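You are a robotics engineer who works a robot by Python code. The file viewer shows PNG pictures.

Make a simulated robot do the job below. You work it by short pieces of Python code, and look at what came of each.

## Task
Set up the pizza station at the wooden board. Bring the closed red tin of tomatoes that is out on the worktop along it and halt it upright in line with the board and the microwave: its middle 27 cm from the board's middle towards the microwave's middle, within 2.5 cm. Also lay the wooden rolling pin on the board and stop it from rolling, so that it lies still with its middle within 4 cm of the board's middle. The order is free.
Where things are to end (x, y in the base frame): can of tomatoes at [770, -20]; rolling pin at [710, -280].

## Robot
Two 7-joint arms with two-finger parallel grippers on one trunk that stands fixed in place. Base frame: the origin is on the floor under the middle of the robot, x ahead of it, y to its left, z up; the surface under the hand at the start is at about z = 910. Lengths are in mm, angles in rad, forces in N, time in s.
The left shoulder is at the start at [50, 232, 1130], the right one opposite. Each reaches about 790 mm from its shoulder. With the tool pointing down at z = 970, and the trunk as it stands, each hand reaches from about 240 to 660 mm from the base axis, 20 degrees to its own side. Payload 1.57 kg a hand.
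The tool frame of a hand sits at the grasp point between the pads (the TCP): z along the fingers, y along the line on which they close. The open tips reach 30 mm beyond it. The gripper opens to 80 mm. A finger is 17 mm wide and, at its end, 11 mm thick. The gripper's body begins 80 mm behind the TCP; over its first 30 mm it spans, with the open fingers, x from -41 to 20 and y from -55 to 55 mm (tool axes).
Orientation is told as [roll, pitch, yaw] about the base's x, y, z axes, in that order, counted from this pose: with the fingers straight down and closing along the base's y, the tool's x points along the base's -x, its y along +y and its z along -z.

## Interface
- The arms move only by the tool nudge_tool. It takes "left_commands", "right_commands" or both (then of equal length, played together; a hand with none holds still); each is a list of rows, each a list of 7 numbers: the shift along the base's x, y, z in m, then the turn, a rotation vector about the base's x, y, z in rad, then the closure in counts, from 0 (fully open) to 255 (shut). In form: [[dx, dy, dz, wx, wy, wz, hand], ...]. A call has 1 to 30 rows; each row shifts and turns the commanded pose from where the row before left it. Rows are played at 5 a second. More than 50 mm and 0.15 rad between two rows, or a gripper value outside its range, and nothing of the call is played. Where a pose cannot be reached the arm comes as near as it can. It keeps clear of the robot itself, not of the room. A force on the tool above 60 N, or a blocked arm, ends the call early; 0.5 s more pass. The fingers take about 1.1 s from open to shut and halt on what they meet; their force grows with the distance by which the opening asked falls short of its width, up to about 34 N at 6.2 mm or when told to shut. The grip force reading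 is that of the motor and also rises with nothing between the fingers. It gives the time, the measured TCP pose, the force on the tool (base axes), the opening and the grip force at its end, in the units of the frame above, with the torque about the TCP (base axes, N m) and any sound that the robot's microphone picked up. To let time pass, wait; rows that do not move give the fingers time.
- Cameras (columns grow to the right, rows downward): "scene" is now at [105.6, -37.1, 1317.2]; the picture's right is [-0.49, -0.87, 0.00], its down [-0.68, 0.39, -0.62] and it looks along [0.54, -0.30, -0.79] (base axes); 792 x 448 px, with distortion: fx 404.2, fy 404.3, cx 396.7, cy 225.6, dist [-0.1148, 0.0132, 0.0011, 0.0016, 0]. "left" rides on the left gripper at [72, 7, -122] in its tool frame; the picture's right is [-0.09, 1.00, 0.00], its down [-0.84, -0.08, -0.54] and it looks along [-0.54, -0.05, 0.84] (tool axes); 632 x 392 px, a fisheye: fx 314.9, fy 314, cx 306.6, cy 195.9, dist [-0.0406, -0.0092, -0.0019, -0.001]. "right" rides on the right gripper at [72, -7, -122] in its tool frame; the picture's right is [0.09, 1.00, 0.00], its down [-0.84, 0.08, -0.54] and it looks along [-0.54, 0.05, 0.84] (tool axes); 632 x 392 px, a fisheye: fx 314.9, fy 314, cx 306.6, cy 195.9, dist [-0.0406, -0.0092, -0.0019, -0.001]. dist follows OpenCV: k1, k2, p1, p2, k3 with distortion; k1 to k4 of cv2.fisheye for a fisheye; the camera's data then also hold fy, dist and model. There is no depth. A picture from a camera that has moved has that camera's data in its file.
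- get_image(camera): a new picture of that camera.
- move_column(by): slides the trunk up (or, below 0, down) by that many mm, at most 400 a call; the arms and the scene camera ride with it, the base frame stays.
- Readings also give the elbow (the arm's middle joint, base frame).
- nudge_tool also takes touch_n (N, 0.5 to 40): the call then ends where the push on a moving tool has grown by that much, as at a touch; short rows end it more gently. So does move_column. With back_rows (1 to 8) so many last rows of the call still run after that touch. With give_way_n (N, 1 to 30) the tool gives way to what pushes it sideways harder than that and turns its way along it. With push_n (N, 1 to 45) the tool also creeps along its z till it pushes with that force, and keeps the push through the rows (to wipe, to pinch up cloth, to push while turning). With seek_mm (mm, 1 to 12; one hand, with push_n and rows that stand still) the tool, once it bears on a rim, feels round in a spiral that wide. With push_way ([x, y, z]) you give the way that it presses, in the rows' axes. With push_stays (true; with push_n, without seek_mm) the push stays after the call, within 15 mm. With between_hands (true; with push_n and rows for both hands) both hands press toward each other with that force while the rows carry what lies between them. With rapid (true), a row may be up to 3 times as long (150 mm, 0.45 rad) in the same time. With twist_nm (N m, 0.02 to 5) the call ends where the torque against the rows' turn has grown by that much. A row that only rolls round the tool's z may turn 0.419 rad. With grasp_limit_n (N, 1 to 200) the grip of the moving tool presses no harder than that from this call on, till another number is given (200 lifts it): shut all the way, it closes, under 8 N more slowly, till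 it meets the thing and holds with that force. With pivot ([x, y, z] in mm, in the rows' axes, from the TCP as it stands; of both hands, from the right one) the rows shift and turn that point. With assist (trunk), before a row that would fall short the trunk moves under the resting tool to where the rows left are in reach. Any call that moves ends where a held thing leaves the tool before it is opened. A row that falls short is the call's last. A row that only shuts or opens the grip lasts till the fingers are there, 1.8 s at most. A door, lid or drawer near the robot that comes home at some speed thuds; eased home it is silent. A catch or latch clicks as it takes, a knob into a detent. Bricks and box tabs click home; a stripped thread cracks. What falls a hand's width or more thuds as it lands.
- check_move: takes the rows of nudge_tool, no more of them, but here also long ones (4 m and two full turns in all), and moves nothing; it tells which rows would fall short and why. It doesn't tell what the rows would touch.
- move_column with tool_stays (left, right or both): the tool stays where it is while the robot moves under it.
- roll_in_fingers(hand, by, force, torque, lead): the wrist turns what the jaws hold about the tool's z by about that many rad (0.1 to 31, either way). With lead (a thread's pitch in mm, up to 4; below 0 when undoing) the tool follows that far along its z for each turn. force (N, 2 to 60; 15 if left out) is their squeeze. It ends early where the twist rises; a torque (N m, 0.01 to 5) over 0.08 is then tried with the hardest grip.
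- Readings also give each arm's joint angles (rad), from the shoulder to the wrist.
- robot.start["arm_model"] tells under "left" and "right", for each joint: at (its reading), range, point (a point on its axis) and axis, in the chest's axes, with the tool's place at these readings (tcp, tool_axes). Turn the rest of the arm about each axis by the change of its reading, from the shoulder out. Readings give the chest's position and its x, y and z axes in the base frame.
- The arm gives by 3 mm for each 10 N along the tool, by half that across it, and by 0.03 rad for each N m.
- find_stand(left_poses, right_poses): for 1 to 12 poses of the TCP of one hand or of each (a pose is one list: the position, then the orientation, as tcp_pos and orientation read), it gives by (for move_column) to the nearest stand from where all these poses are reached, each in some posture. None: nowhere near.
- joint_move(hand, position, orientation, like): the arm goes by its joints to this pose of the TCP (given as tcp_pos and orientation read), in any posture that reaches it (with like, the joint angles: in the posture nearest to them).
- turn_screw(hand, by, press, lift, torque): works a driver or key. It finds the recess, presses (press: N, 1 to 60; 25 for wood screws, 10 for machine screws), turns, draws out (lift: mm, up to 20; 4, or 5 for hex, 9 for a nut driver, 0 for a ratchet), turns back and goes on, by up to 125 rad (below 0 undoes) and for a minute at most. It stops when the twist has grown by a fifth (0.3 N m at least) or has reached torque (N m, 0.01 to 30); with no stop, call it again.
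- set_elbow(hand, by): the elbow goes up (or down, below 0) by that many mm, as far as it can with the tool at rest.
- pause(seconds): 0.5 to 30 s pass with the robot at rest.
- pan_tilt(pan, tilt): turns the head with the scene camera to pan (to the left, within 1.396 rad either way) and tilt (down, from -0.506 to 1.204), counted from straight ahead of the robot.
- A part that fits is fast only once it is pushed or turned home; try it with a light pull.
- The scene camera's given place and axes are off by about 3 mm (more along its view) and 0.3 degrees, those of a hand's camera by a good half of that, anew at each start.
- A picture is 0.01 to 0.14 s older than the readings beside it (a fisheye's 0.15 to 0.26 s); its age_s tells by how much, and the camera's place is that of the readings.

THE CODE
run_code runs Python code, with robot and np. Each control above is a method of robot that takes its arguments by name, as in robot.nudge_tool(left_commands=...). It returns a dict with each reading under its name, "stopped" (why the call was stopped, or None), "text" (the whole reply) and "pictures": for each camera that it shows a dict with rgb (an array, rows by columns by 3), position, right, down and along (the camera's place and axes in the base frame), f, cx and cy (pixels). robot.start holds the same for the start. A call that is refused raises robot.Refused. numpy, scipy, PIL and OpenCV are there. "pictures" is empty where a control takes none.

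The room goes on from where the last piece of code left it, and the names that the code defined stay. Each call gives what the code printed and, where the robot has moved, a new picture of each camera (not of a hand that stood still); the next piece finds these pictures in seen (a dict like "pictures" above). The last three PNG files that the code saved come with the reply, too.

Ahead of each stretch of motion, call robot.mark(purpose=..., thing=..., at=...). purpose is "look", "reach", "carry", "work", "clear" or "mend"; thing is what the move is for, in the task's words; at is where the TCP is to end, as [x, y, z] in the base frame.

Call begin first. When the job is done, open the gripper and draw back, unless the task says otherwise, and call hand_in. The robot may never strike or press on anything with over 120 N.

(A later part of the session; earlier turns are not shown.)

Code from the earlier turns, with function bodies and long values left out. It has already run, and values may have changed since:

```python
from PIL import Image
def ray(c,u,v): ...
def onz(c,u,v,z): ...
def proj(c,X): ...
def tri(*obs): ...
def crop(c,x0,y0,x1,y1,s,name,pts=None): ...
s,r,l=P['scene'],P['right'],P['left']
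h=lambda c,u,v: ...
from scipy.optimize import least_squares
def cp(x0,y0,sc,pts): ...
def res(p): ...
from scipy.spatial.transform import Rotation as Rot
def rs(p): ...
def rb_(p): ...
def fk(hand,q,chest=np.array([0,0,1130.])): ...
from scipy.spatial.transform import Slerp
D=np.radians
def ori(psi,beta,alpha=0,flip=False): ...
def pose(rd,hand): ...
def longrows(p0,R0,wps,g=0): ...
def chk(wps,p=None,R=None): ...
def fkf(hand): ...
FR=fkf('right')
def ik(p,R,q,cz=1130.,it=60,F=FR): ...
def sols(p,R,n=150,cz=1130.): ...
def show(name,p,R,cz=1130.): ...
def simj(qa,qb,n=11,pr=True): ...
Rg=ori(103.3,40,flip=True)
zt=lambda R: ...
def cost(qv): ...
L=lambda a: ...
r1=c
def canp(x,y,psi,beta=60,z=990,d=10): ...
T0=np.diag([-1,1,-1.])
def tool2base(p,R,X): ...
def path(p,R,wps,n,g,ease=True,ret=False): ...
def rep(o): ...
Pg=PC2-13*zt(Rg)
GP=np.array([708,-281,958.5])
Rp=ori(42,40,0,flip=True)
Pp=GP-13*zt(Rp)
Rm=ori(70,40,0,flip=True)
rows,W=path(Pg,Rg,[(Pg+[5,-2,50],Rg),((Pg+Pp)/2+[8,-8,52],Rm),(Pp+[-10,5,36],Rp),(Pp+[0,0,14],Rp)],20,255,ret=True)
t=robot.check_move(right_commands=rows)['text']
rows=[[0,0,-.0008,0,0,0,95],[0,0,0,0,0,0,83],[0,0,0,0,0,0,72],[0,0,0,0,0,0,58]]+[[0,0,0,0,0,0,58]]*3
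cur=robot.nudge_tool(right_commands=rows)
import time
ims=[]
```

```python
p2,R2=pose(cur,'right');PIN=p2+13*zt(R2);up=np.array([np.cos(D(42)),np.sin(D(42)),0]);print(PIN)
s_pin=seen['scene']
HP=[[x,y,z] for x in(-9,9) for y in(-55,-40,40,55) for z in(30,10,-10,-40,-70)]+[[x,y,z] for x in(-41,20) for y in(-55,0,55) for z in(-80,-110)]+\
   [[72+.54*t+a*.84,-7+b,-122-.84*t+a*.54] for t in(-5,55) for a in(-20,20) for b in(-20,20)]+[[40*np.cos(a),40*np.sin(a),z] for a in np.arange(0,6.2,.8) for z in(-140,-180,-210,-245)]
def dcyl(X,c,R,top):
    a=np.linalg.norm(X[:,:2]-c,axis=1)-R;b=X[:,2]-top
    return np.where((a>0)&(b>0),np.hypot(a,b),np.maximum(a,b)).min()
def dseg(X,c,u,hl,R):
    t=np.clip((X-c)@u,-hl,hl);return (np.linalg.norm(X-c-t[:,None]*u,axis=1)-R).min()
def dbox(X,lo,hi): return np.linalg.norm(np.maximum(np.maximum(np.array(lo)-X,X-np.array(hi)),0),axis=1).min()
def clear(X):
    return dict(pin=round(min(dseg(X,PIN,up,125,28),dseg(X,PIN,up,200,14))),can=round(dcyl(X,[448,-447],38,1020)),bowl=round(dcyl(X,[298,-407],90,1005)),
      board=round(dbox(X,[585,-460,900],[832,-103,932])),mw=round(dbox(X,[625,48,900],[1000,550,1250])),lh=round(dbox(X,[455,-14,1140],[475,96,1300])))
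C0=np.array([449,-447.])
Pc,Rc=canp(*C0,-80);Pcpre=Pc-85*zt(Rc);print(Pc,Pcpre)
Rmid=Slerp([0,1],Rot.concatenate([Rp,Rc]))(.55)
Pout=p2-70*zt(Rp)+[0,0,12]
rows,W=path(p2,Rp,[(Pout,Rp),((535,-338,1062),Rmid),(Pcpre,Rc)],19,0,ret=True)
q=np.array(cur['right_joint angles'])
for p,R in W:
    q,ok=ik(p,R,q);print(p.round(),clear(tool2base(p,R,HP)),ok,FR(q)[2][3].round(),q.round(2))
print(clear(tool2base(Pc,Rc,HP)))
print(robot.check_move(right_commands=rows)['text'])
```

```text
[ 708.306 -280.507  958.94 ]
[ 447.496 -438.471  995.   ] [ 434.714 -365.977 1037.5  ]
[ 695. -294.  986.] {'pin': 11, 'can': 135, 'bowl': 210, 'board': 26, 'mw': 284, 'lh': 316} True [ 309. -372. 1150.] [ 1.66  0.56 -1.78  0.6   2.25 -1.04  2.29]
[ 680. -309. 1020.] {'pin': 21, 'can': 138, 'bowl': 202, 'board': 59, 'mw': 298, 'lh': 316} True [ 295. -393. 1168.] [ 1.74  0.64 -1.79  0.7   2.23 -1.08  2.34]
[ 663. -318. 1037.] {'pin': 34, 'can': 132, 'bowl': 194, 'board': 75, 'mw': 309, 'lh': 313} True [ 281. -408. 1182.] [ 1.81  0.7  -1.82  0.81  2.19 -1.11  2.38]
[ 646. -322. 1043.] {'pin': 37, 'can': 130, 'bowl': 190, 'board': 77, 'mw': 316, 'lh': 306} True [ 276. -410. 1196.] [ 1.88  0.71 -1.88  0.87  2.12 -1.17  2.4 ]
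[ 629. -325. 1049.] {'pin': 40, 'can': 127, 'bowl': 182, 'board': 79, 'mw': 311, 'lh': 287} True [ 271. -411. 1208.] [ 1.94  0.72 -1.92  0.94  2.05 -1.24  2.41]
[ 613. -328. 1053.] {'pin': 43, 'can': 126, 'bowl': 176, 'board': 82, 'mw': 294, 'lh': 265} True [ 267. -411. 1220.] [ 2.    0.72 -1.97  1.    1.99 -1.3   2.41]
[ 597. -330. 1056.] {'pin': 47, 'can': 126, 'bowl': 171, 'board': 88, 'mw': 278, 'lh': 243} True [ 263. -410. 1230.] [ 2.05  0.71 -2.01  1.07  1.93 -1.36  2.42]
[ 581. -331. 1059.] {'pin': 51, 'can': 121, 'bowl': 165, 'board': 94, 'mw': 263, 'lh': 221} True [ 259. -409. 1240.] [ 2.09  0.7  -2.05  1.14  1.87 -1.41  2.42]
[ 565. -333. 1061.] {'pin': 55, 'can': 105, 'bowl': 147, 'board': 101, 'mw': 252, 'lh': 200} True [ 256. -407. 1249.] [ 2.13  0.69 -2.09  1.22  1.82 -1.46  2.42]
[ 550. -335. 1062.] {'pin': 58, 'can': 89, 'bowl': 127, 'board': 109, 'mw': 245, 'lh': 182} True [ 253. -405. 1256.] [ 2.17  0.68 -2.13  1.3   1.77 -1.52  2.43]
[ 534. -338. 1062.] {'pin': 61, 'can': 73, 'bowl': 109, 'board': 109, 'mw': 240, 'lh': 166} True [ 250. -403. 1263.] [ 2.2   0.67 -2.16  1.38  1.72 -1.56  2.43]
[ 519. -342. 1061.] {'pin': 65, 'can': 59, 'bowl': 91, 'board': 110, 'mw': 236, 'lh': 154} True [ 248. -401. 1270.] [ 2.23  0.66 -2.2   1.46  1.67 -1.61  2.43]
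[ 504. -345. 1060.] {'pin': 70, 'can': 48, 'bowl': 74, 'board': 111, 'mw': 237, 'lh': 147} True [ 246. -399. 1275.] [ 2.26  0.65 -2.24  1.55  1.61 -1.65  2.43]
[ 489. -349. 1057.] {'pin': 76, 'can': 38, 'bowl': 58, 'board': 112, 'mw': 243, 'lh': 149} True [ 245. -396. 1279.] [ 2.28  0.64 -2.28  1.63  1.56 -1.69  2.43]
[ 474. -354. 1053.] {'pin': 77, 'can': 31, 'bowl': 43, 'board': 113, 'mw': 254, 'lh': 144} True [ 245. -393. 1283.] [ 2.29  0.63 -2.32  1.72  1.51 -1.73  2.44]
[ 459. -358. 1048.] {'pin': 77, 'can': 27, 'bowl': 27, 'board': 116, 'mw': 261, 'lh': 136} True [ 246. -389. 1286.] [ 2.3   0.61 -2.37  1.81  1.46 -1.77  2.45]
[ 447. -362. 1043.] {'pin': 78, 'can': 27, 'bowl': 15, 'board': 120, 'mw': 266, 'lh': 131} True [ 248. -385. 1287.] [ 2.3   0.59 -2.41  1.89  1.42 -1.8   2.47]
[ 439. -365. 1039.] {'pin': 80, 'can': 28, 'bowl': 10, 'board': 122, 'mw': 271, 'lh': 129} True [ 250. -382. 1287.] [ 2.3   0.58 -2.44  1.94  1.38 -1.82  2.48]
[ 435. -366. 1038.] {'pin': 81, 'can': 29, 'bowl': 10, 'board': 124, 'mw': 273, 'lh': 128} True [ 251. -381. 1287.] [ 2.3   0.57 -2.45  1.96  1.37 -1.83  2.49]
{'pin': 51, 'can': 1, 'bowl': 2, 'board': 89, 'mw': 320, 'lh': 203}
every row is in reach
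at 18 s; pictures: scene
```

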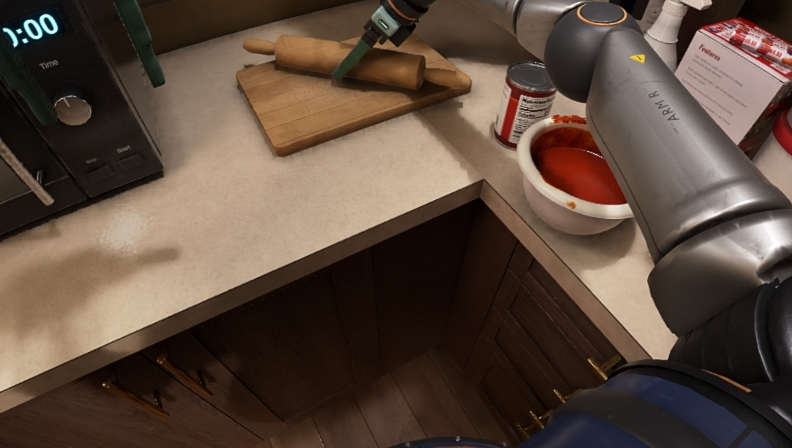

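```python
HP+= [[x,y,z] for x in(-9,9) for y in(-55,55) for z in(0,-20,-30,-50,-60)]
def dbowl(X):
    a=np.linalg.norm(X[:,:2]-[297.5,-407.3],axis=1)-81;return round((np.hypot(a,X[:,2]-996)-8).min())
for psi in(-90,-95,-100,-105):
  for z in(995,):
    Pc,Rc=canp(*C0,psi,z=z);Pcpre=Pc-85*zt(Rc)
    Rmid=Slerp([0,1],Rot.concatenate([Rp,Rc]))(.55)
    print(psi,z,clear(tool2base(Pc,Rc,HP)),dbowl(tool2base(Pc,Rc,HP)),clear(tool2base(Pcpre,Rc,HP)))
    chk([(Pout,Rp),((545,-338,1065),Rmid),(Pcpre,Rc),(Pc,Rc),canp(465,-340,-80,z=z),canp(480,-220,-35,z=z),canp(500,-100,10,z=z),canp(570,-25,22,z=z),canp(770,-18,16,z=z)],p2,Rp)
```

```text
-90 995 {'pin': 54, 'can': 1, 'bowl': 6, 'board': 93, 'mw': 299, 'lh': 199} 9 {'pin': 73, 'can': 31, 'bowl': 17, 'board': 119, 'mw': 238, 'lh': 119}
every row is in reach
-95 995 {'pin': 54, 'can': 1, 'bowl': 9, 'board': 94, 'mw': 293, 'lh': 200} 11 {'pin': 68, 'can': 31, 'bowl': 21, 'board': 116, 'mw': 225, 'lh': 120}
every row is in reach
-100 995 {'pin': 54, 'can': 1, 'bowl': 11, 'board': 96, 'mw': 289, 'lh': 201} 12 {'pin': 64, 'can': 31, 'bowl': 26, 'board': 113, 'mw': 218, 'lh': 123}
every row is in reach
-105 995 {'pin': 54, 'can': 1, 'bowl': 11, 'board': 83, 'mw': 286, 'lh': 203} 14 {'pin': 61, 'can': 31, 'bowl': 32, 'board': 101, 'mw': 213, 'lh': 131}
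every row is in reach
at 18 s; pictures: scene
```

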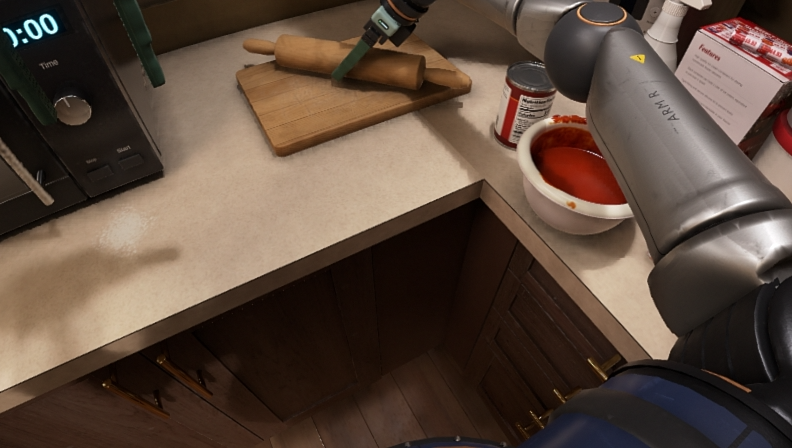

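```python
ZG=994
Pc,Rc=canp(*C0,-100,z=ZG);Pcpre=Pc-75*zt(Rc)
Rmid=Slerp([0,1],Rot.concatenate([Rp,Rc]))(.55)
rowsA=path(p2,Rp,[(Pout,Rp)],5,0)
rowsB,W=path(Pout,Rp,[((550,-345,1065),Rmid),(Pcpre,Rc)],17,0,ret=True)
cl=[clear(tool2base(p,R,HP)) for p,R in W];mn={k:min(c[k] for c in cl) for k in cl[0]};print(mn)
t=robot.check_move(right_commands=rowsA+rowsB)['text'];print(t)
if 'every row' in t and min(mn.values())>15:
    robot.mark(purpose="clear",thing="wooden rolling pin",at=L(Pout))
    cur=robot.nudge_tool(right_commands=rowsA);print(cur['stopped'],cur['right_tcp_pos'],Pout)
    if cur['stopped'] is None:
        robot.mark(purpose="reach",thing="red tin of tomatoes",at=L(Pc))
        cur=robot.nudge_tool(right_commands=rowsB);rep(cur);print(Pcpre,Rc.as_euler('xyz'))
    lf=robot.get_image(camera='left')['pictures']['left'];Image.fromarray(lf['rgb']).resize((1264,784)).save('l.png')
```

```text
{'pin': 34, 'can': 22, 'bowl': 20, 'board': 76, 'mw': 226, 'lh': 132}
every row is in reach
None [668.9, -316.2, 1035.6] [ 668.662 -316.208 1034.523]
stopped None t 23.8
right_tcp_pos: [461.0, -374.4, 1037.1]
right_orientation: [0.008, -1.048, -1.753]
right_force: [1.5, -0.6, 0.4]
right_wrist_torque: [0.02, -0.03, 0.01]
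right_finger_gap: 80.1
right_grip_force: 0.0
right_joint angles: [2.149, 0.447, -2.443, 1.536, 1.546, -1.927, 2.494]
right_elbow: [286.4, -347.2, 1265.4]
right joints allow a turn about the tool's z of: [0.524, -5.411]
trunk travel left (down, up): [-299.0, 144.0]
chest position: [0.4, 0.3, 1130.2]
[ 461.783 -374.506 1036.5  ] [-0.    -1.047 -1.745]
at 24 s; pictures: scene, right, l.png
```

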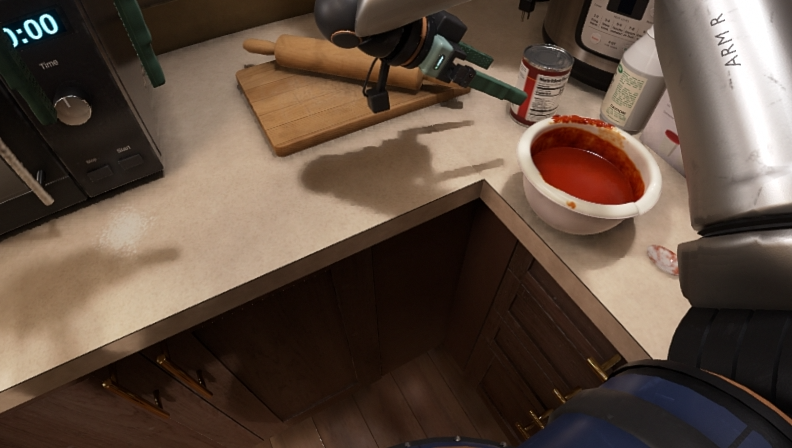

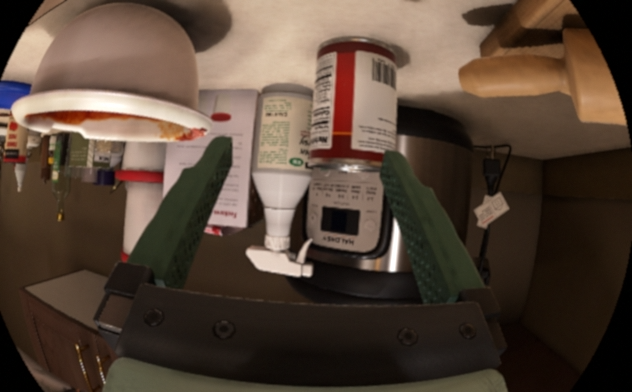

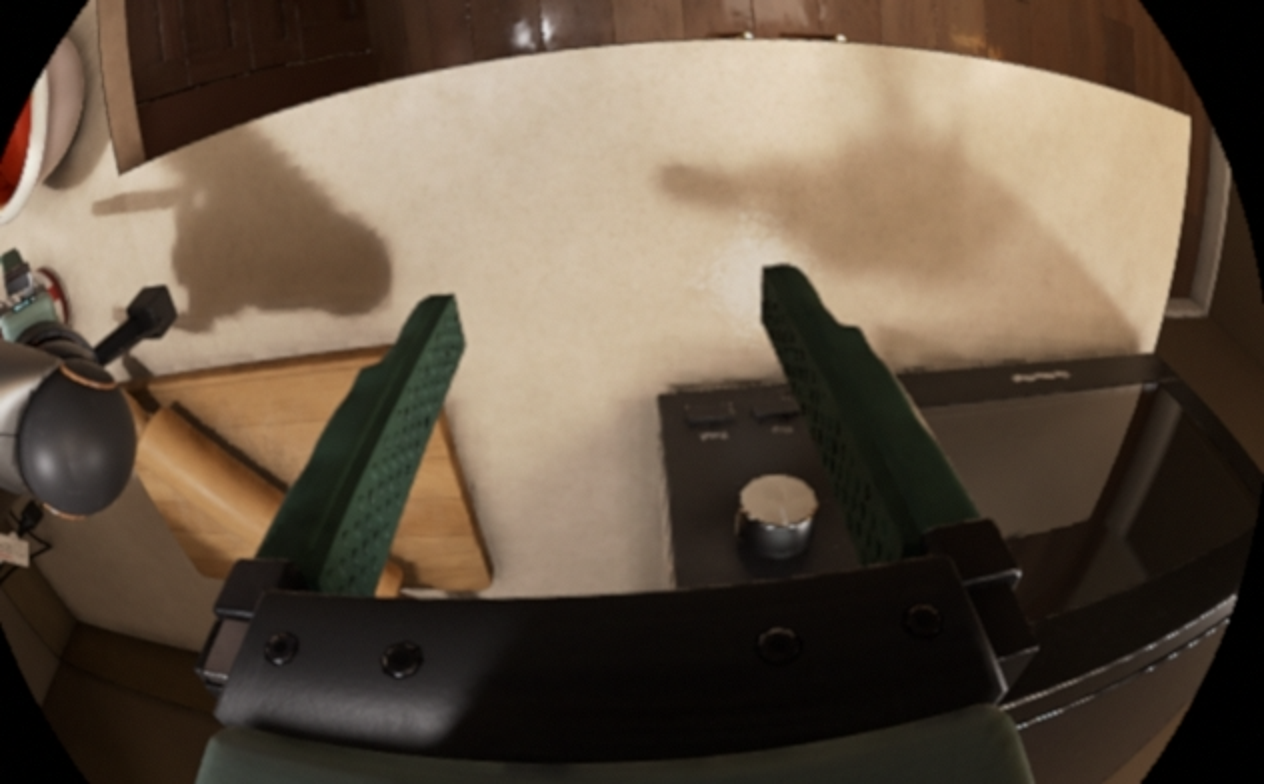

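```python
print(cur['text'])
s2=robot.get_image(camera='scene')['pictures']['scene'];r2=robot.get_image(camera='right')['pictures']['right']
crop(s2,480,20,610,150,7,'a.png');crop(r2,280,20,430,190,6,'b.png')
d=np.abs(s2['rgb'].astype(int)-s['rgb'].astype(int)).sum(2);Image.fromarray(np.clip(d*2,0,255).astype(np.uint8)).resize((1584,896)).save('c.png')
```

```text
time_s: 23.8
left_tcp_pos: [465.5, 41.4, 1169.7]
left_orientation: [0.0, -0.001, -0.001]
left_force: [-1.0, 0.5, 1.1]
left_wrist_torque: [-0.01, -0.05, -0.01]
left_finger_gap: 80.0
left_grip_force: 0.1
left_joint angles: [1.991, 0.129, -1.344, 1.054, 1.822, -2.007, 1.028]
left_elbow: [316.3, 249.7, 1255.4]
right_tcp_pos: [461.0, -374.4, 1037.1]
right_orientation: [0.008, -1.048, -1.753]
right_force: [1.5, -0.6, 0.4]
right_wrist_torque: [0.02, -0.03, 0.01]
right_finger_gap: 80.1
right_grip_force: 0.0
right_joint angles: [2.149, 0.447, -2.443, 1.536, 1.546, -1.927, 2.494]
right_elbow: [286.4, -347.2, 1265.4]
right joints allow a turn about the tool's z of: [0.524, -5.411]
trunk travel left (down, up): [-299.0, 144.0]
chest position: [0.4, 0.3, 1130.2]
chest axes: [[1.0, 0.0, -0.0001], [0.0, 1.0, 0.0], [0.0001, 0.0, 1.0]]
head pan, tilt: [-0.515, 0.904]
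at 24 s; pictures: a.png, b.png, c.png
```

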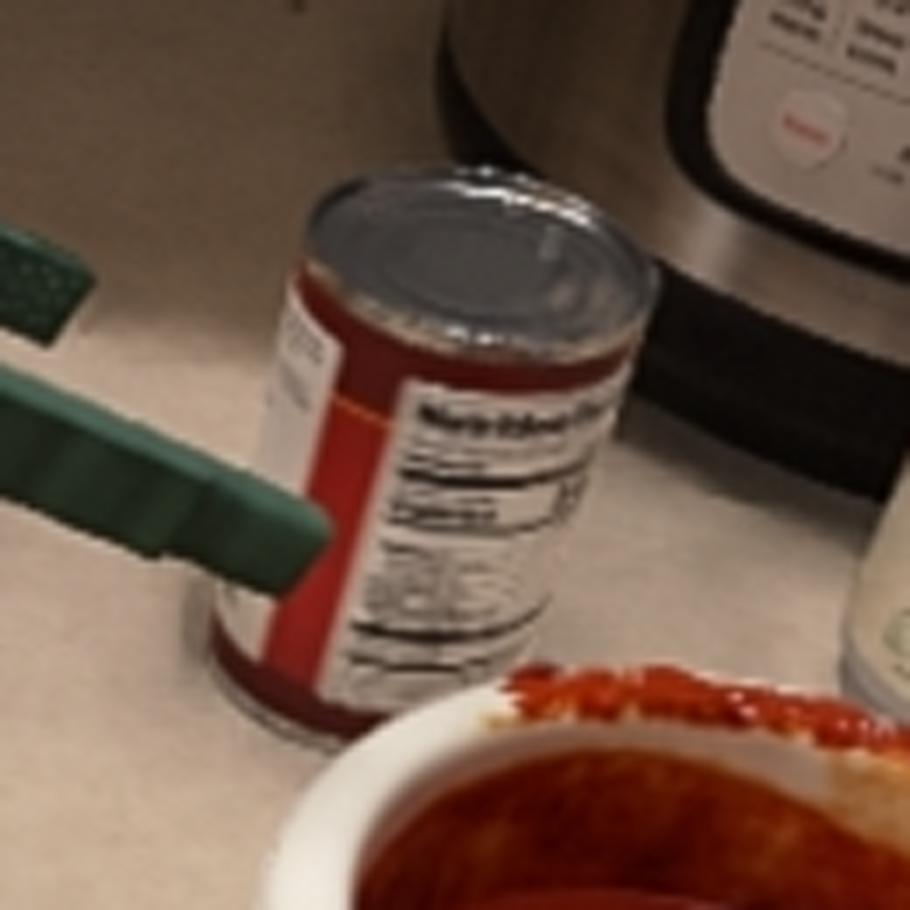

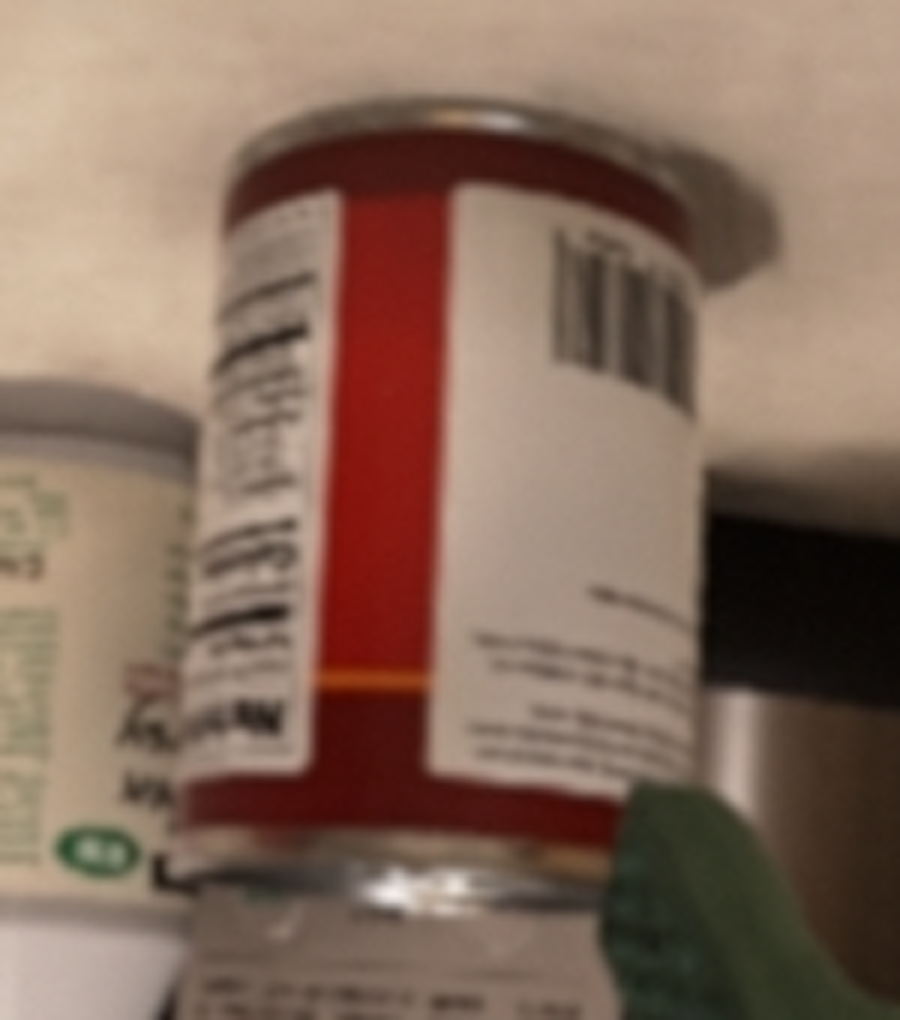

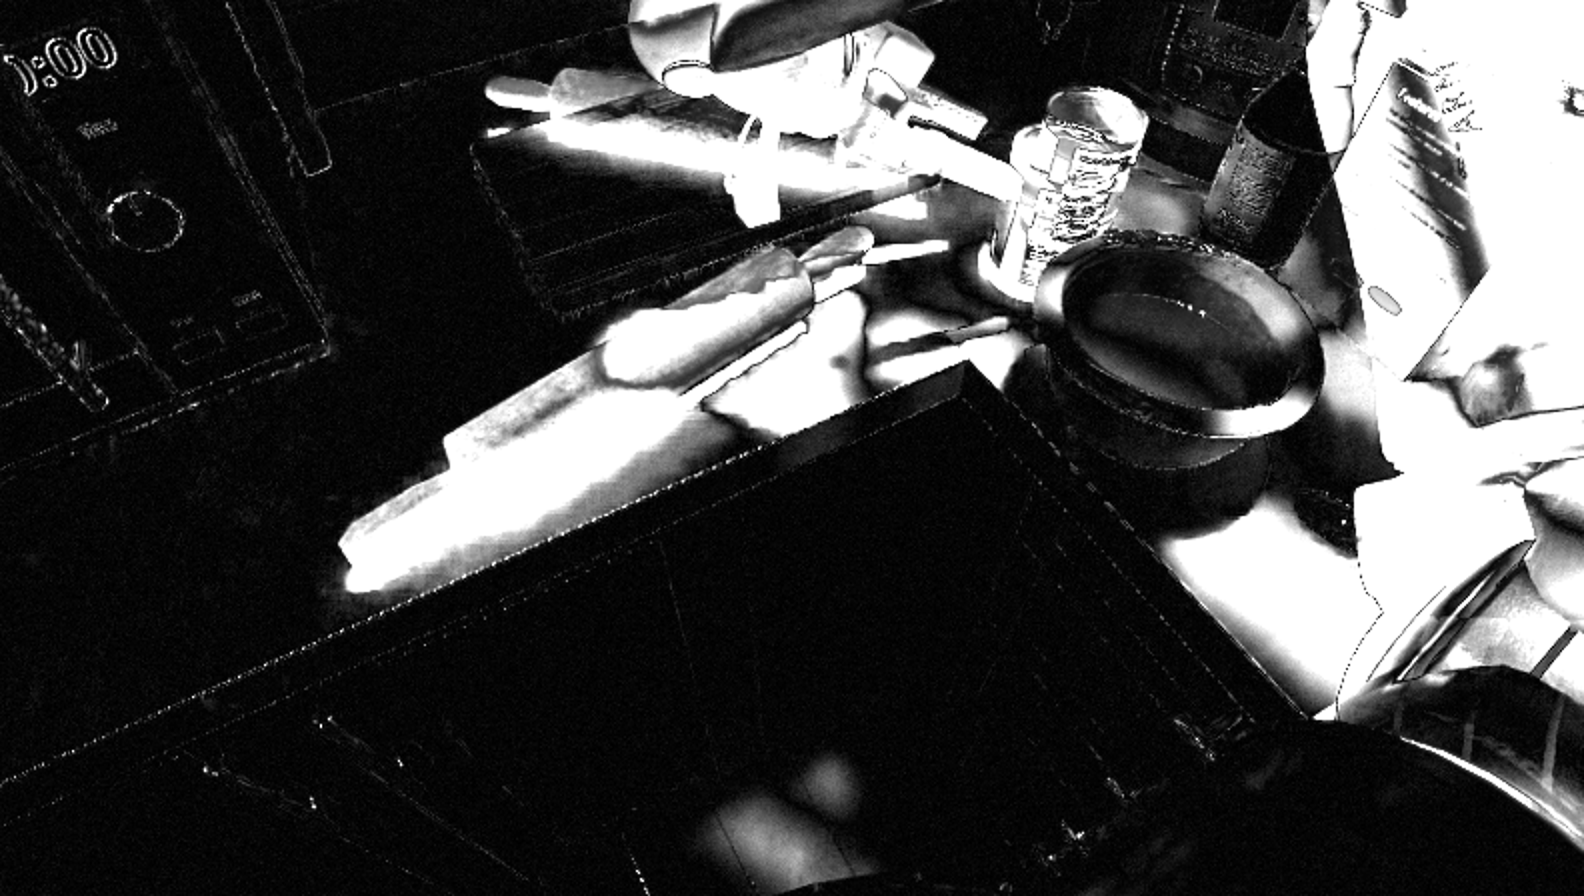

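```python
st2=cp(480,20,7,[(304,240),(335,190),(430,168),(530,178),(610,220),(657,285),(630,340),(540,362),(440,347),(345,297)])
g=least_squares(lambda p:[np.linalg.norm(onz(s2,u,v,1020)[:2]-p[:2])-p[2] for u,v in st2],[465,-495,37]);print('scene top',g.x)
sl=cp(280,20,6,[(222,230),(207,350),(196,450),(183,620),(176,760)]);sr=cp(280,20,6,[(694,260),(702,400),(706,520),(702,620),(698,700)])
rb2=cp(280,20,6,[(260,135),(340,103),(440,94),(540,106),(630,142)])
def sil(c,pts,xy):
    o=[]
    for q in pts:
        O,d=ray(c,*q);nn=np.array([-d[1],d[0]]);nn/=np.linalg.norm(nn);o.append(abs((O[:2]-xy)@nn))
    return np.array(o)
for R_ in(36.5,37,37.5):
    f=least_squares(lambda p:sil(r2,sl+sr,p)-R_,[465,-495]);print(R_,f.x,f.fun.round(1))
f=least_squares(lambda p:np.r_[sil(r2,sl+sr,p[:2])-p[2],[.3*(np.linalg.norm(onz(r2,u,v,911)[:2]-p[:2])-p[2]) for u,v in rb2]],[465,-495,37]);print(f.x,f.fun.round(1))
print('pin end',onz(r2,459,78,959),tri((r2,459,78),(s_pin,470,83)))
```

```text
scene top [ 476.475 -504.483   39.303]
36.5 [ 480.539 -501.307] [-0.8 -0.   0.5  0.4 -0.1 -1.5 -0.2  0.7  0.6  0.5]
37 [ 480.551 -504.961] [-0.9 -0.   0.5  0.4 -0.1 -1.5 -0.2  0.7  0.6  0.5]
37.5 [ 480.564 -508.614] [-0.9 -0.   0.5  0.4 -0.1 -1.6 -0.2  0.7  0.6  0.5]
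[ 480.567 -510.327   37.713] [-0.9  0.   0.5  0.5 -0.1 -1.6 -0.2  0.7  0.6  0.5 -0.2  0.1  0.2  0.1
 -0.4]
pin end [ 548.497 -422.316  959.   ] (array([ 548.3, -422.4,  958.6]), [0.4, 0.4])
at 24 s; pictures: none, as the robot has not moved
```

```python
C1=np.array([480.7,-506.5]);ZG=988
Pc2,Rc2=canp(*C1,-86,z=ZG);Pc2pre=Pc2-52*zt(Rc2)
rows,W=path(Pcpre,Rc,[(Pc2pre,Rc2)],6,0,ret=True)
for p,R in W+[(Pc2,Rc2)]:
    X=tool2base(p,R,HP);print(p.round(),clear(X),round(dcyl(X,C1,37.5,1020),1))
t=robot.check_move(right_commands=rows+longrows(Pc2pre,Rc2,[(Pc2,Rc2)]))['text'];print(t)
if 'every row' in t:
    robot.mark(purpose="reach",thing="red tin of tomatoes",at=L(Pc2))
    cur=robot.nudge_tool(right_commands=rows);rep(cur);print(Pc2pre,Rc2.as_euler('xyz'))
    r3=robot.get_image(camera='right')['pictures']['right'];crop(r3,200,0,420,210,5,'b.png')
```

```text
[ 463. -383. 1035.] {'pin': 56, 'can': 14, 'bowl': 20, 'board': 107, 'mw': 234, 'lh': 140} 52.7
[ 466. -399. 1031.] {'pin': 51, 'can': 1, 'bowl': 22, 'board': 101, 'mw': 249, 'lh': 156} 39.7
[ 470. -419. 1027.] {'pin': 49, 'can': -16, 'bowl': 29, 'board': 94, 'mw': 269, 'lh': 174} 25.3
[ 474. -436. 1023.] {'pin': 51, 'can': -20, 'bowl': 35, 'board': 88, 'mw': 287, 'lh': 192} 15.3
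[ 476. -447. 1020.] {'pin': 52, 'can': -13, 'bowl': 38, 'board': 85, 'mw': 299, 'lh': 204} 10.5
[ 477. -453. 1019.] {'pin': 53, 'can': -14, 'bowl': 39, 'board': 83, 'mw': 305, 'lh': 210} 8.7
[ 480. -498.  993.] {'pin': 50, 'can': -15, 'bowl': 34, 'board': 79, 'mw': 345, 'lh': 259} 2.8
every row is in reach
stopped None t 25.3
right_tcp_pos: [476.9, -453.5, 1018.7]
right_orientation: [-0.001, -1.048, -1.499]
right_force: [0.2, -0.6, -0.4]
right_wrist_torque: [0.02, 0.0, 0.02]
right_finger_gap: 80.1
right_grip_force: 0.0
right_joint angles: [2.147, 0.737, -2.426, 1.686, 1.155, -1.798, 2.276]
right_elbow: [249.0, -421.3, 1238.5]
right joints allow a turn about the tool's z of: [0.873, -5.236]
trunk travel left (down, up): [-299.0, 144.0]
chest position: [0.3, 0.3, 1129.9]
[ 476.955 -452.937 1019.   ] [ 0.    -1.047 -1.501]
at 25 s; pictures: scene, right, b.png
```

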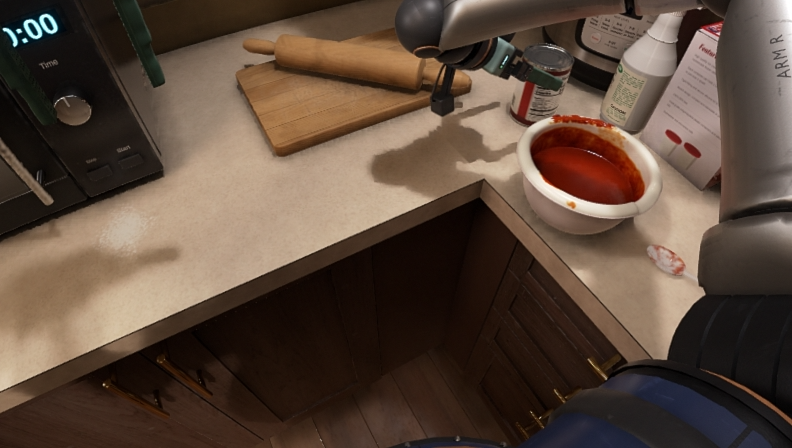

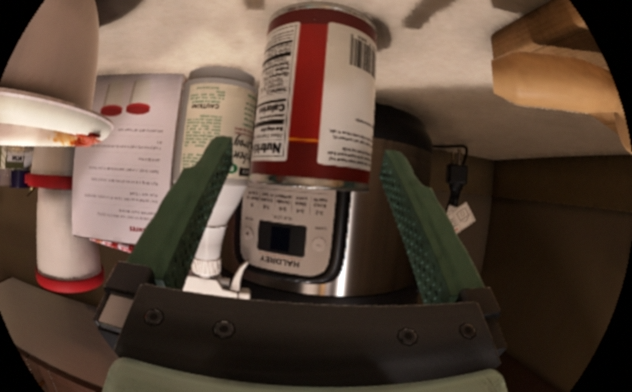

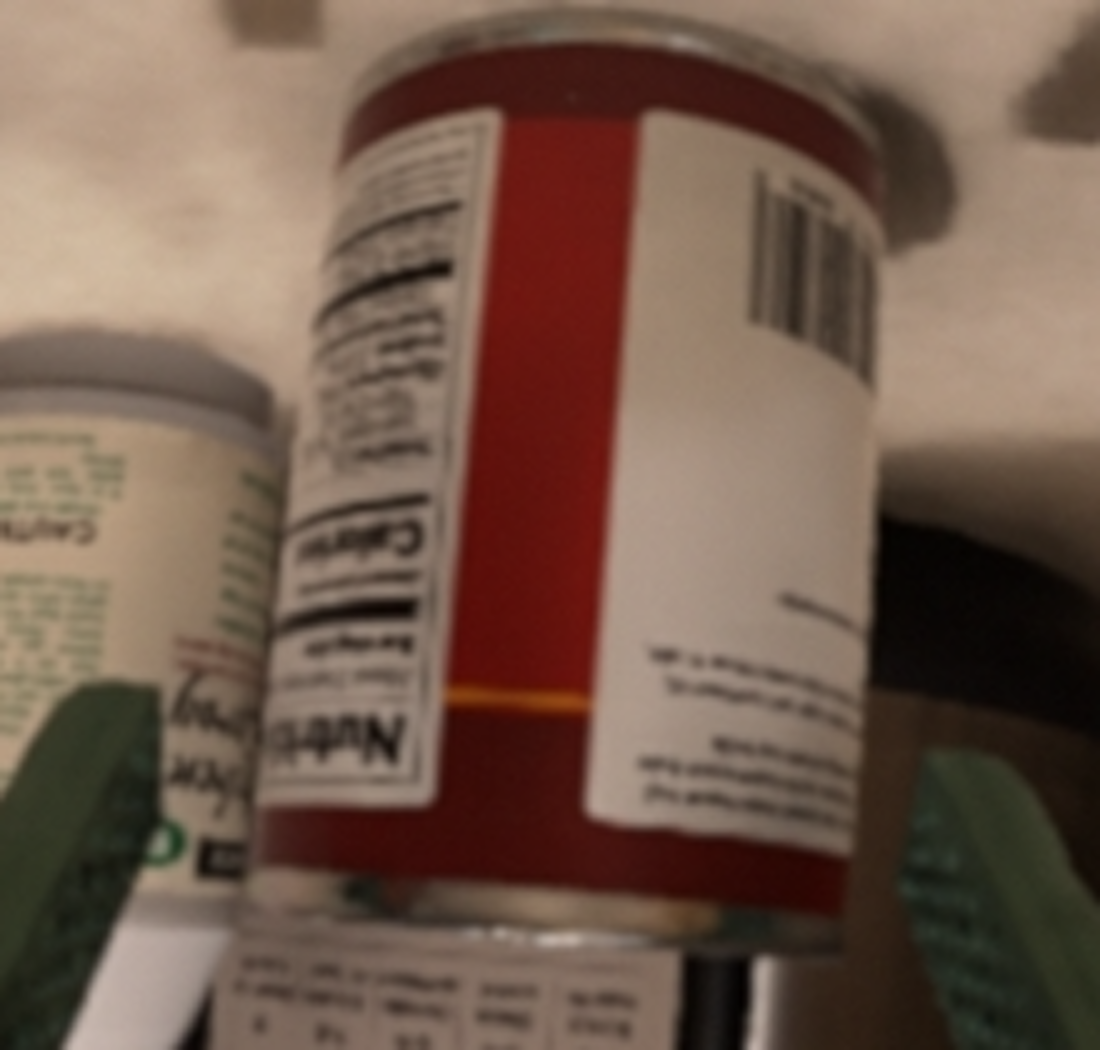

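```python
sl3=cp(200,0,5,[(338,160),(312,310),(290,450),(271,620),(254,830)]);sr3=cp(200,0,5,[(884,270),(880,400),(876,540),(867,670),(850,860)])
f=least_squares(lambda p:np.r_[sil(r2,sl+sr,p[:2])-p[2],sil(r3,sl3+sr3,p[:2])-p[2]],[480,-505,37]);print(f.x,f.fun.round(1))
p3,R3=pose(cur,'right');ny=R3.apply([0,1,0.])
for R_ in(37,37.5):
    g=least_squares(lambda p:sil(r3,sl3+sr3,p)-R_,[480,-505]);print(R_,g.x,g.fun.round(1),'lateral',(np.r_[g.x,990]-p3)@ny)
# finger inner edges in the same camera, as lateral places in the tool frame
Tm=R3.as_matrix()@T0
for (u_,v_),x in zip(cp(170,110,5,[(308,142),(1076,208),(313,272),(1050,325)]),(8.5,8.5,-8.5,-8.5)):
    O,d=ray(r3,u_,v_);O=Tm.T@(O-p3);d=Tm.T@d;print(O+d*(26-O[2])/d[2])
```

```text
[ 480.741 -485.63    33.735] [ 0.1  0.9  1.3  1.3  0.8 -1.1  0.1  1.   0.9  0.8 -1.6 -1.  -0.5 -0.5
 -0.8 -0.2 -0.3 -0.1 -0.4 -0.8]
37 [ 483.523 -505.845] [-0.8 -0.1  0.4  0.4  0.1  0.2  0.1  0.3 -0.  -0.5] lateral 2.9112578084975365
37.5 [ 483.851 -508.46 ] [-0.8 -0.1  0.4  0.4  0.1  0.2  0.1  0.3 -0.  -0.6] lateral 3.052416808571465
[  9.258 -41.143  26.   ]
[ 9.138 39.448 26.   ]
[ -5.978 -40.849  26.   ]
[-5.136 39.474 26.   ]
at 25 s; pictures: none, as the robot has not moved
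```

```python
Pc3=Pc2+3.7*ny+2*zt(Rc2)
rows=path(Pc2pre,Rc2,[(Pc2pre+3.7*ny+12*zt(Rc2),Rc2),(Pc3,Rc2)],8,0)
cur=robot.nudge_tool(right_commands=rows);rep(cur);print(Pc3)
r4=robot.get_image(camera='right')['pictures']['right'];crop(r4,180,0,440,260,4,'b.png')
if cur['stopped'] is None and np.linalg.norm(cur['right_force'])<2.2:
    cur=robot.nudge_tool(right_commands=[[0,0,0,0,0,0,255]]);rep(cur)
```

```text
stopped None t 27.2
right_tcp_pos: [483.1, -501.3, 991.3]
right_orientation: [-0.001, -1.048, -1.501]
right_force: [-0.2, -0.4, 0.2]
right_wrist_torque: [-0.04, -0.01, -0.01]
right_finger_gap: 80.1
right_grip_force: 0.1
right_joint angles: [1.986, 0.876, -2.288, 1.606, 0.96, -1.778, 2.173]
right_elbow: [238.8, -448.8, 1195.5]
right joints allow a turn about the tool's z of: [0.873, -5.236]
trunk travel left (down, up): [-299.0, 144.0]
chest position: [0.6, 0.1, 1129.3]
[ 483.907 -499.326  991.998]
stopped None t 28.2
right_tcp_pos: [482.8, -501.2, 991.6]
right_orientation: [-0.001, -1.048, -1.501]
right_force: [-0.1, 0.6, -1.3]
right_mean force: [-0.28, 0.07, -0.03]
right_wrist_torque: [0.0, -0.02, 0.02]
right_finger_gap: 73.6
right_grip_force: 34.0
right_joint angles: [1.986, 0.876, -2.29, 1.607, 0.958, -1.78, 2.173]
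right_elbow: [237.7, -449.4, 1199.0]
right joints allow a turn about the tool's z of: [0.873, -5.236]
trunk travel left (down, up): [-299.0, 144.0]
chest position: [0.5, 0.2, 1129.4]
at 28 s; pictures: scene, right, b.png
```

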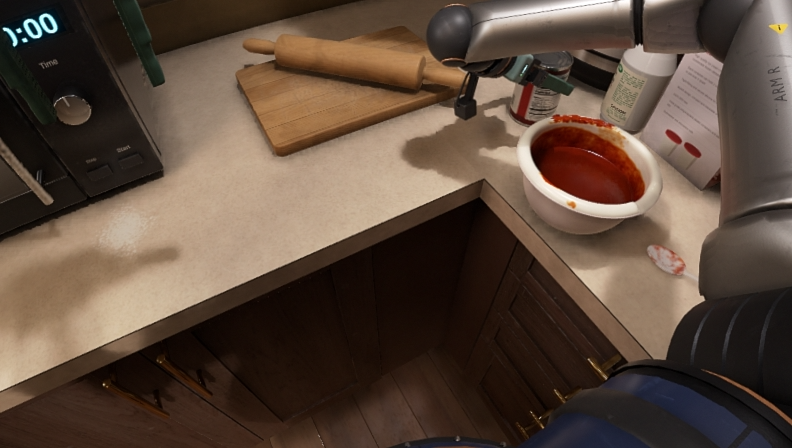

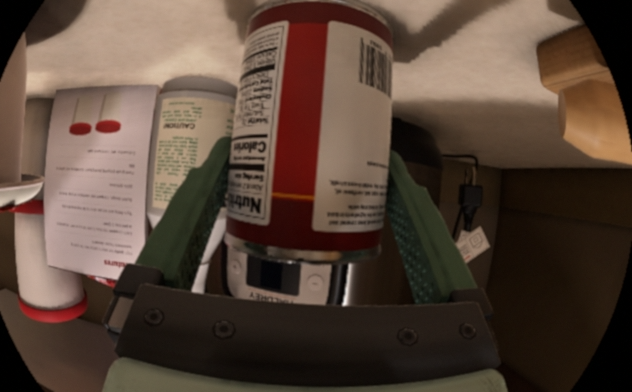

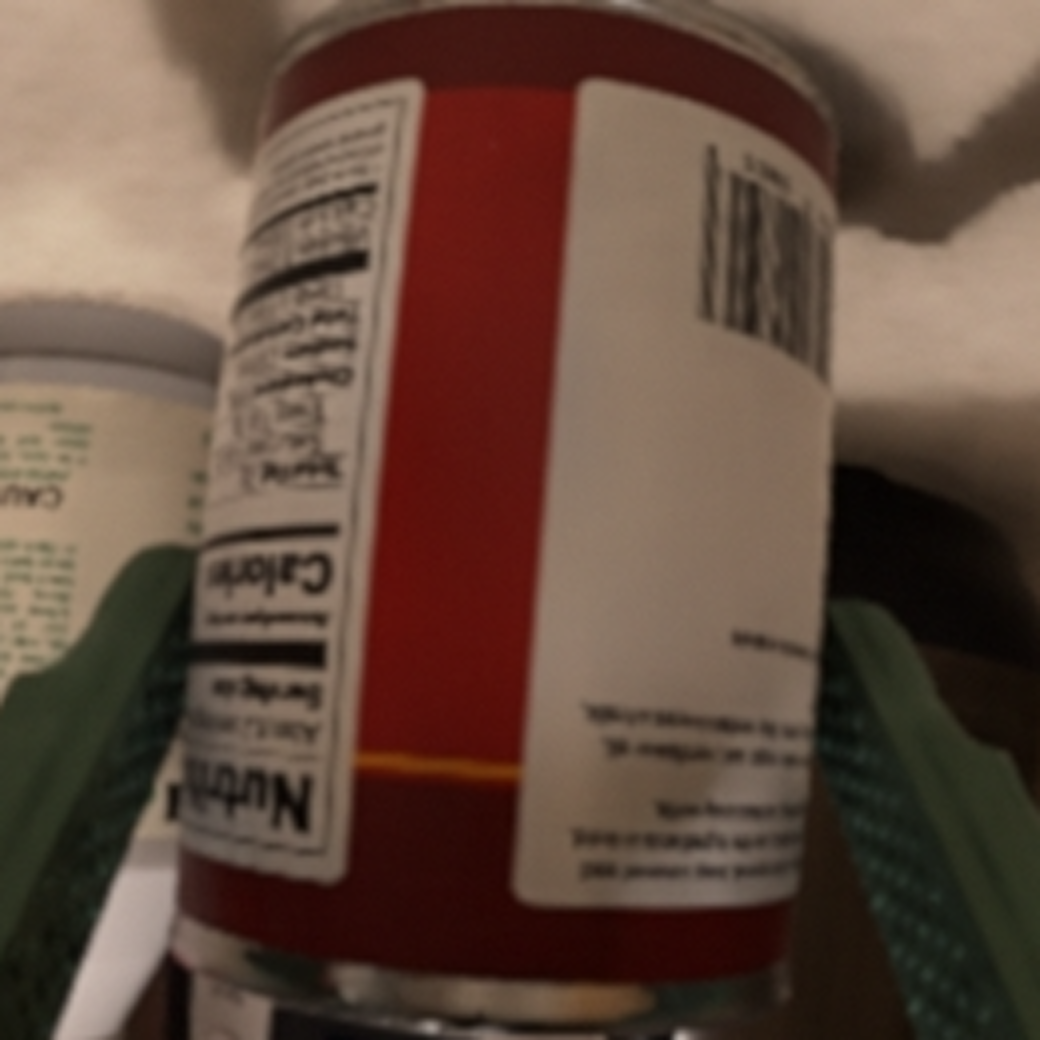

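```python
p4,R4=pose(cur,'right')
sl4=cp(180,0,4,[(262,140),(235,300),(213,450),(192,620),(180,830)]);sr4=cp(180,0,4,[(835,250),(835,400),(830,540),(818,700),(800,880)])
g=least_squares(lambda p:sil(r4,sl4+sr4,p)-37.2,[480,-505]);print(g.x,g.fun.round(1));off=Rot.from_euler('z',D(86)).apply(np.r_[g.x-p4[:2],0]);print('off',off)
print('mw corner',tri((r1,476,32),h(s,326,345),h(l,658,396)),[onz(r1,*q_,921).round() for q_ in((476,32),(550,84),(620,145))])
OFF=6.0
def tp(x,y,psi,dz):
    return np.array([x-OFF*np.cos(D(psi)),y-OFF*np.sin(D(psi)),p4[2]+dz]),ori(psi,60)
wps=[tp(481,-497,-86,3),tp(466,-420,-85,4),tp(468,-320,-70,4),tp(482,-205,-33,4),tp(507,-92,4,4),tp(570,-34,20,4),tp(660,-26,19,4),tp(770,-19,16,4)]
rows,W=path(p4,Rc2,wps,30,255,ret=True)
for p,R in W:
    X=tool2base(p,R,HP);c_=clear(X);c_.pop('can');a=zt(R)*[1,1,0];cc=p+OFF*a/np.linalg.norm(a)
    Y=np.array([[cc[0]+38*np.cos(k),cc[1]+38*np.sin(k),z] for k in np.arange(0,6.28,.2) for z in(915,960,1000)]);c2=clear(Y)
    print(p.round(),c_,'| tin',min(c2[k] for k in('pin','bowl','board','mw')))
print(robot.check_move(right_commands=rows)['text'])
```

```text
[ 483.698 -508.978] [-0.4 -0.2  0.1  0.5  0.1 -0.3  0.1  0.2  0.1 -0.2]
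off [7.821 0.353 0.   ]
mw corner (array([638.9,  58.3, 917.4]), [0.0, 1.8, 1.8]) [array([637.,  54., 921.]), array([771.,  46., 921.]), array([1009.,   55.,  921.])]
[ 480. -489.  995.] {'pin': 50, 'bowl': 34, 'board': 76, 'mw': 336, 'lh': 250} | tin 61
[ 474. -464.  995.] {'pin': 42, 'bowl': 29, 'board': 71, 'mw': 317, 'lh': 226} | tin 50
[ 467. -432.  996.] {'pin': 34, 'bowl': 21, 'board': 74, 'mw': 292, 'lh': 195} | tin 43
[ 465. -399.  996.] {'pin': 25, 'bowl': 22, 'board': 74, 'mw': 271, 'lh': 164} | tin 40
[ 466. -364.  996.] {'pin': 41, 'bowl': 28, 'board': 73, 'mw': 256, 'lh': 131} | tin 45
[ 466. -331.  996.] {'pin': 66, 'bowl': 38, 'board': 73, 'mw': 246, 'lh': 106} | tin 56
[ 466. -306.  996.] {'pin': 77, 'bowl': 49, 'board': 72, 'mw': 247, 'lh': 89} | tin 68
[ 467. -285.  996.] {'pin': 91, 'bowl': 61, 'board': 72, 'mw': 256, 'lh': 86} | tin 77
[ 468. -267.  996.] {'pin': 107, 'bowl': 74, 'board': 72, 'mw': 260, 'lh': 91} | tin 75
[ 470. -251.  996.] {'pin': 123, 'bowl': 87, 'board': 72, 'mw': 256, 'lh': 102} | tin 73
[ 472. -236.  996.] {'pin': 138, 'bowl': 99, 'board': 72, 'mw': 254, 'lh': 112} | tin 71
[ 474. -220.  996.] {'pin': 145, 'bowl': 111, 'board': 72, 'mw': 248, 'lh': 119} | tin 68
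[ 477. -204.  996.] {'pin': 148, 'bowl': 123, 'board': 72, 'mw': 237, 'lh': 117} | tin 65
[ 479. -188.  996.] {'pin': 151, 'bowl': 134, 'board': 74, 'mw': 222, 'lh': 106} | tin 63
[ 481. -171.  996.] {'pin': 156, 'bowl': 143, 'board': 75, 'mw': 204, 'lh': 97} | tin 60
[ 484. -155.  996.] {'pin': 163, 'bowl': 152, 'board': 76, 'mw': 186, 'lh': 90} | tin 57
[ 487. -139.  996.] {'pin': 170, 'bowl': 159, 'board': 79, 'mw': 170, 'lh': 84} | tin 54
[ 491. -123.  996.] {'pin': 177, 'bowl': 167, 'board': 82, 'mw': 154, 'lh': 78} | tin 50
[ 496. -105.  996.] {'pin': 185, 'bowl': 176, 'board': 79, 'mw': 139, 'lh': 73} | tin 45
[504. -87. 996.] {'pin': 193, 'bowl': 184, 'board': 68, 'mw': 123, 'lh': 67} | tin 39
[522. -63. 996.] {'pin': 197, 'bowl': 192, 'board': 51, 'mw': 98, 'lh': 57} | tin 32
[549. -42. 996.] {'pin': 195, 'bowl': 201, 'board': 43, 'mw': 69, 'lh': 54} | tin 32
[577. -34. 996.] {'pin': 183, 'bowl': 209, 'board': 48, 'mw': 43, 'lh': 55} | tin 33
[609. -31. 996.] {'pin': 163, 'bowl': 223, 'board': 49, 'mw': 18, 'lh': 48} | tin 36
[644. -29. 996.] {'pin': 143, 'bowl': 238, 'board': 50, 'mw': 15, 'lh': 46} | tin 37
[676. -26. 996.] {'pin': 125, 'bowl': 257, 'board': 51, 'mw': 13, 'lh': 46} | tin 34
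[709. -24. 996.] {'pin': 111, 'bowl': 277, 'board': 44, 'mw': 10, 'lh': 46} | tin 32
[736. -22. 996.] {'pin': 100, 'bowl': 295, 'board': 45, 'mw': 9, 'lh': 60} | tin 31
[755. -21. 996.] {'pin': 90, 'bowl': 308, 'board': 41, 'mw': 8, 'lh': 74} | tin 29
[764. -21. 996.] {'pin': 84, 'bowl': 315, 'board': 40, 'mw': 7, 'lh': 82} | tin 29
every row is in reach
at 28 s; pictures: scene
```

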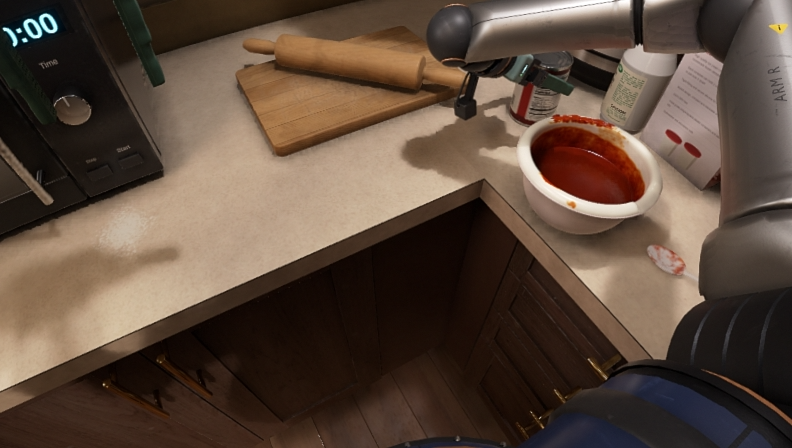

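```python
OFF=7.0
wps=[tp(481,-499,-86,4),tp(466,-420,-85,5),tp(468,-320,-70,5),tp(482,-205,-33,5),tp(507,-92,4,5),tp(570,-36,20,5),tp(660,-30,19,5),tp(770,-20.5,16,4)]
rows,W=path(p4,Rc2,wps,30,255,ret=True)
t=robot.check_move(right_commands=rows)['text'];print(t)
Pe,Re=wps[-1]
if 'every row' in t:
    robot.mark(purpose="carry",thing="red tin of tomatoes",at=L(Pe-[0,0,4]))
    cur=robot.nudge_tool(right_commands=rows);rep(cur);print(Pe,Re.as_euler('xyz'))
    lf=robot.get_image(camera='left')['pictures']['left'];Image.fromarray(lf['rgb']).resize((1264,784)).save('l.png')
```

```text
every row is in reach
stopped None t 34.6
right_tcp_pos: [764.7, -21.3, 996.1]
right_orientation: [-0.008, -1.045, 0.285]
right_force: [0.5, -0.3, -4.6]
right_wrist_torque: [-0.04, -0.01, -0.01]
right_finger_gap: 73.6
right_grip_force: 34.2
right_joint angles: [1.665, -0.016, -2.051, 0.63, 1.361, -0.429, 0.763]
right_elbow: [344.2, -214.8, 1148.5]
right joints allow a turn about the tool's z of: [2.269, -3.84]
trunk travel left (down, up): [-299.0, 144.0]
chest position: [0.8, -0.2, 1130.4]
[763.271 -22.429 995.6  ] [ 0.    -1.047  0.279]
at 35 s; pictures: scene, right, l.png
```

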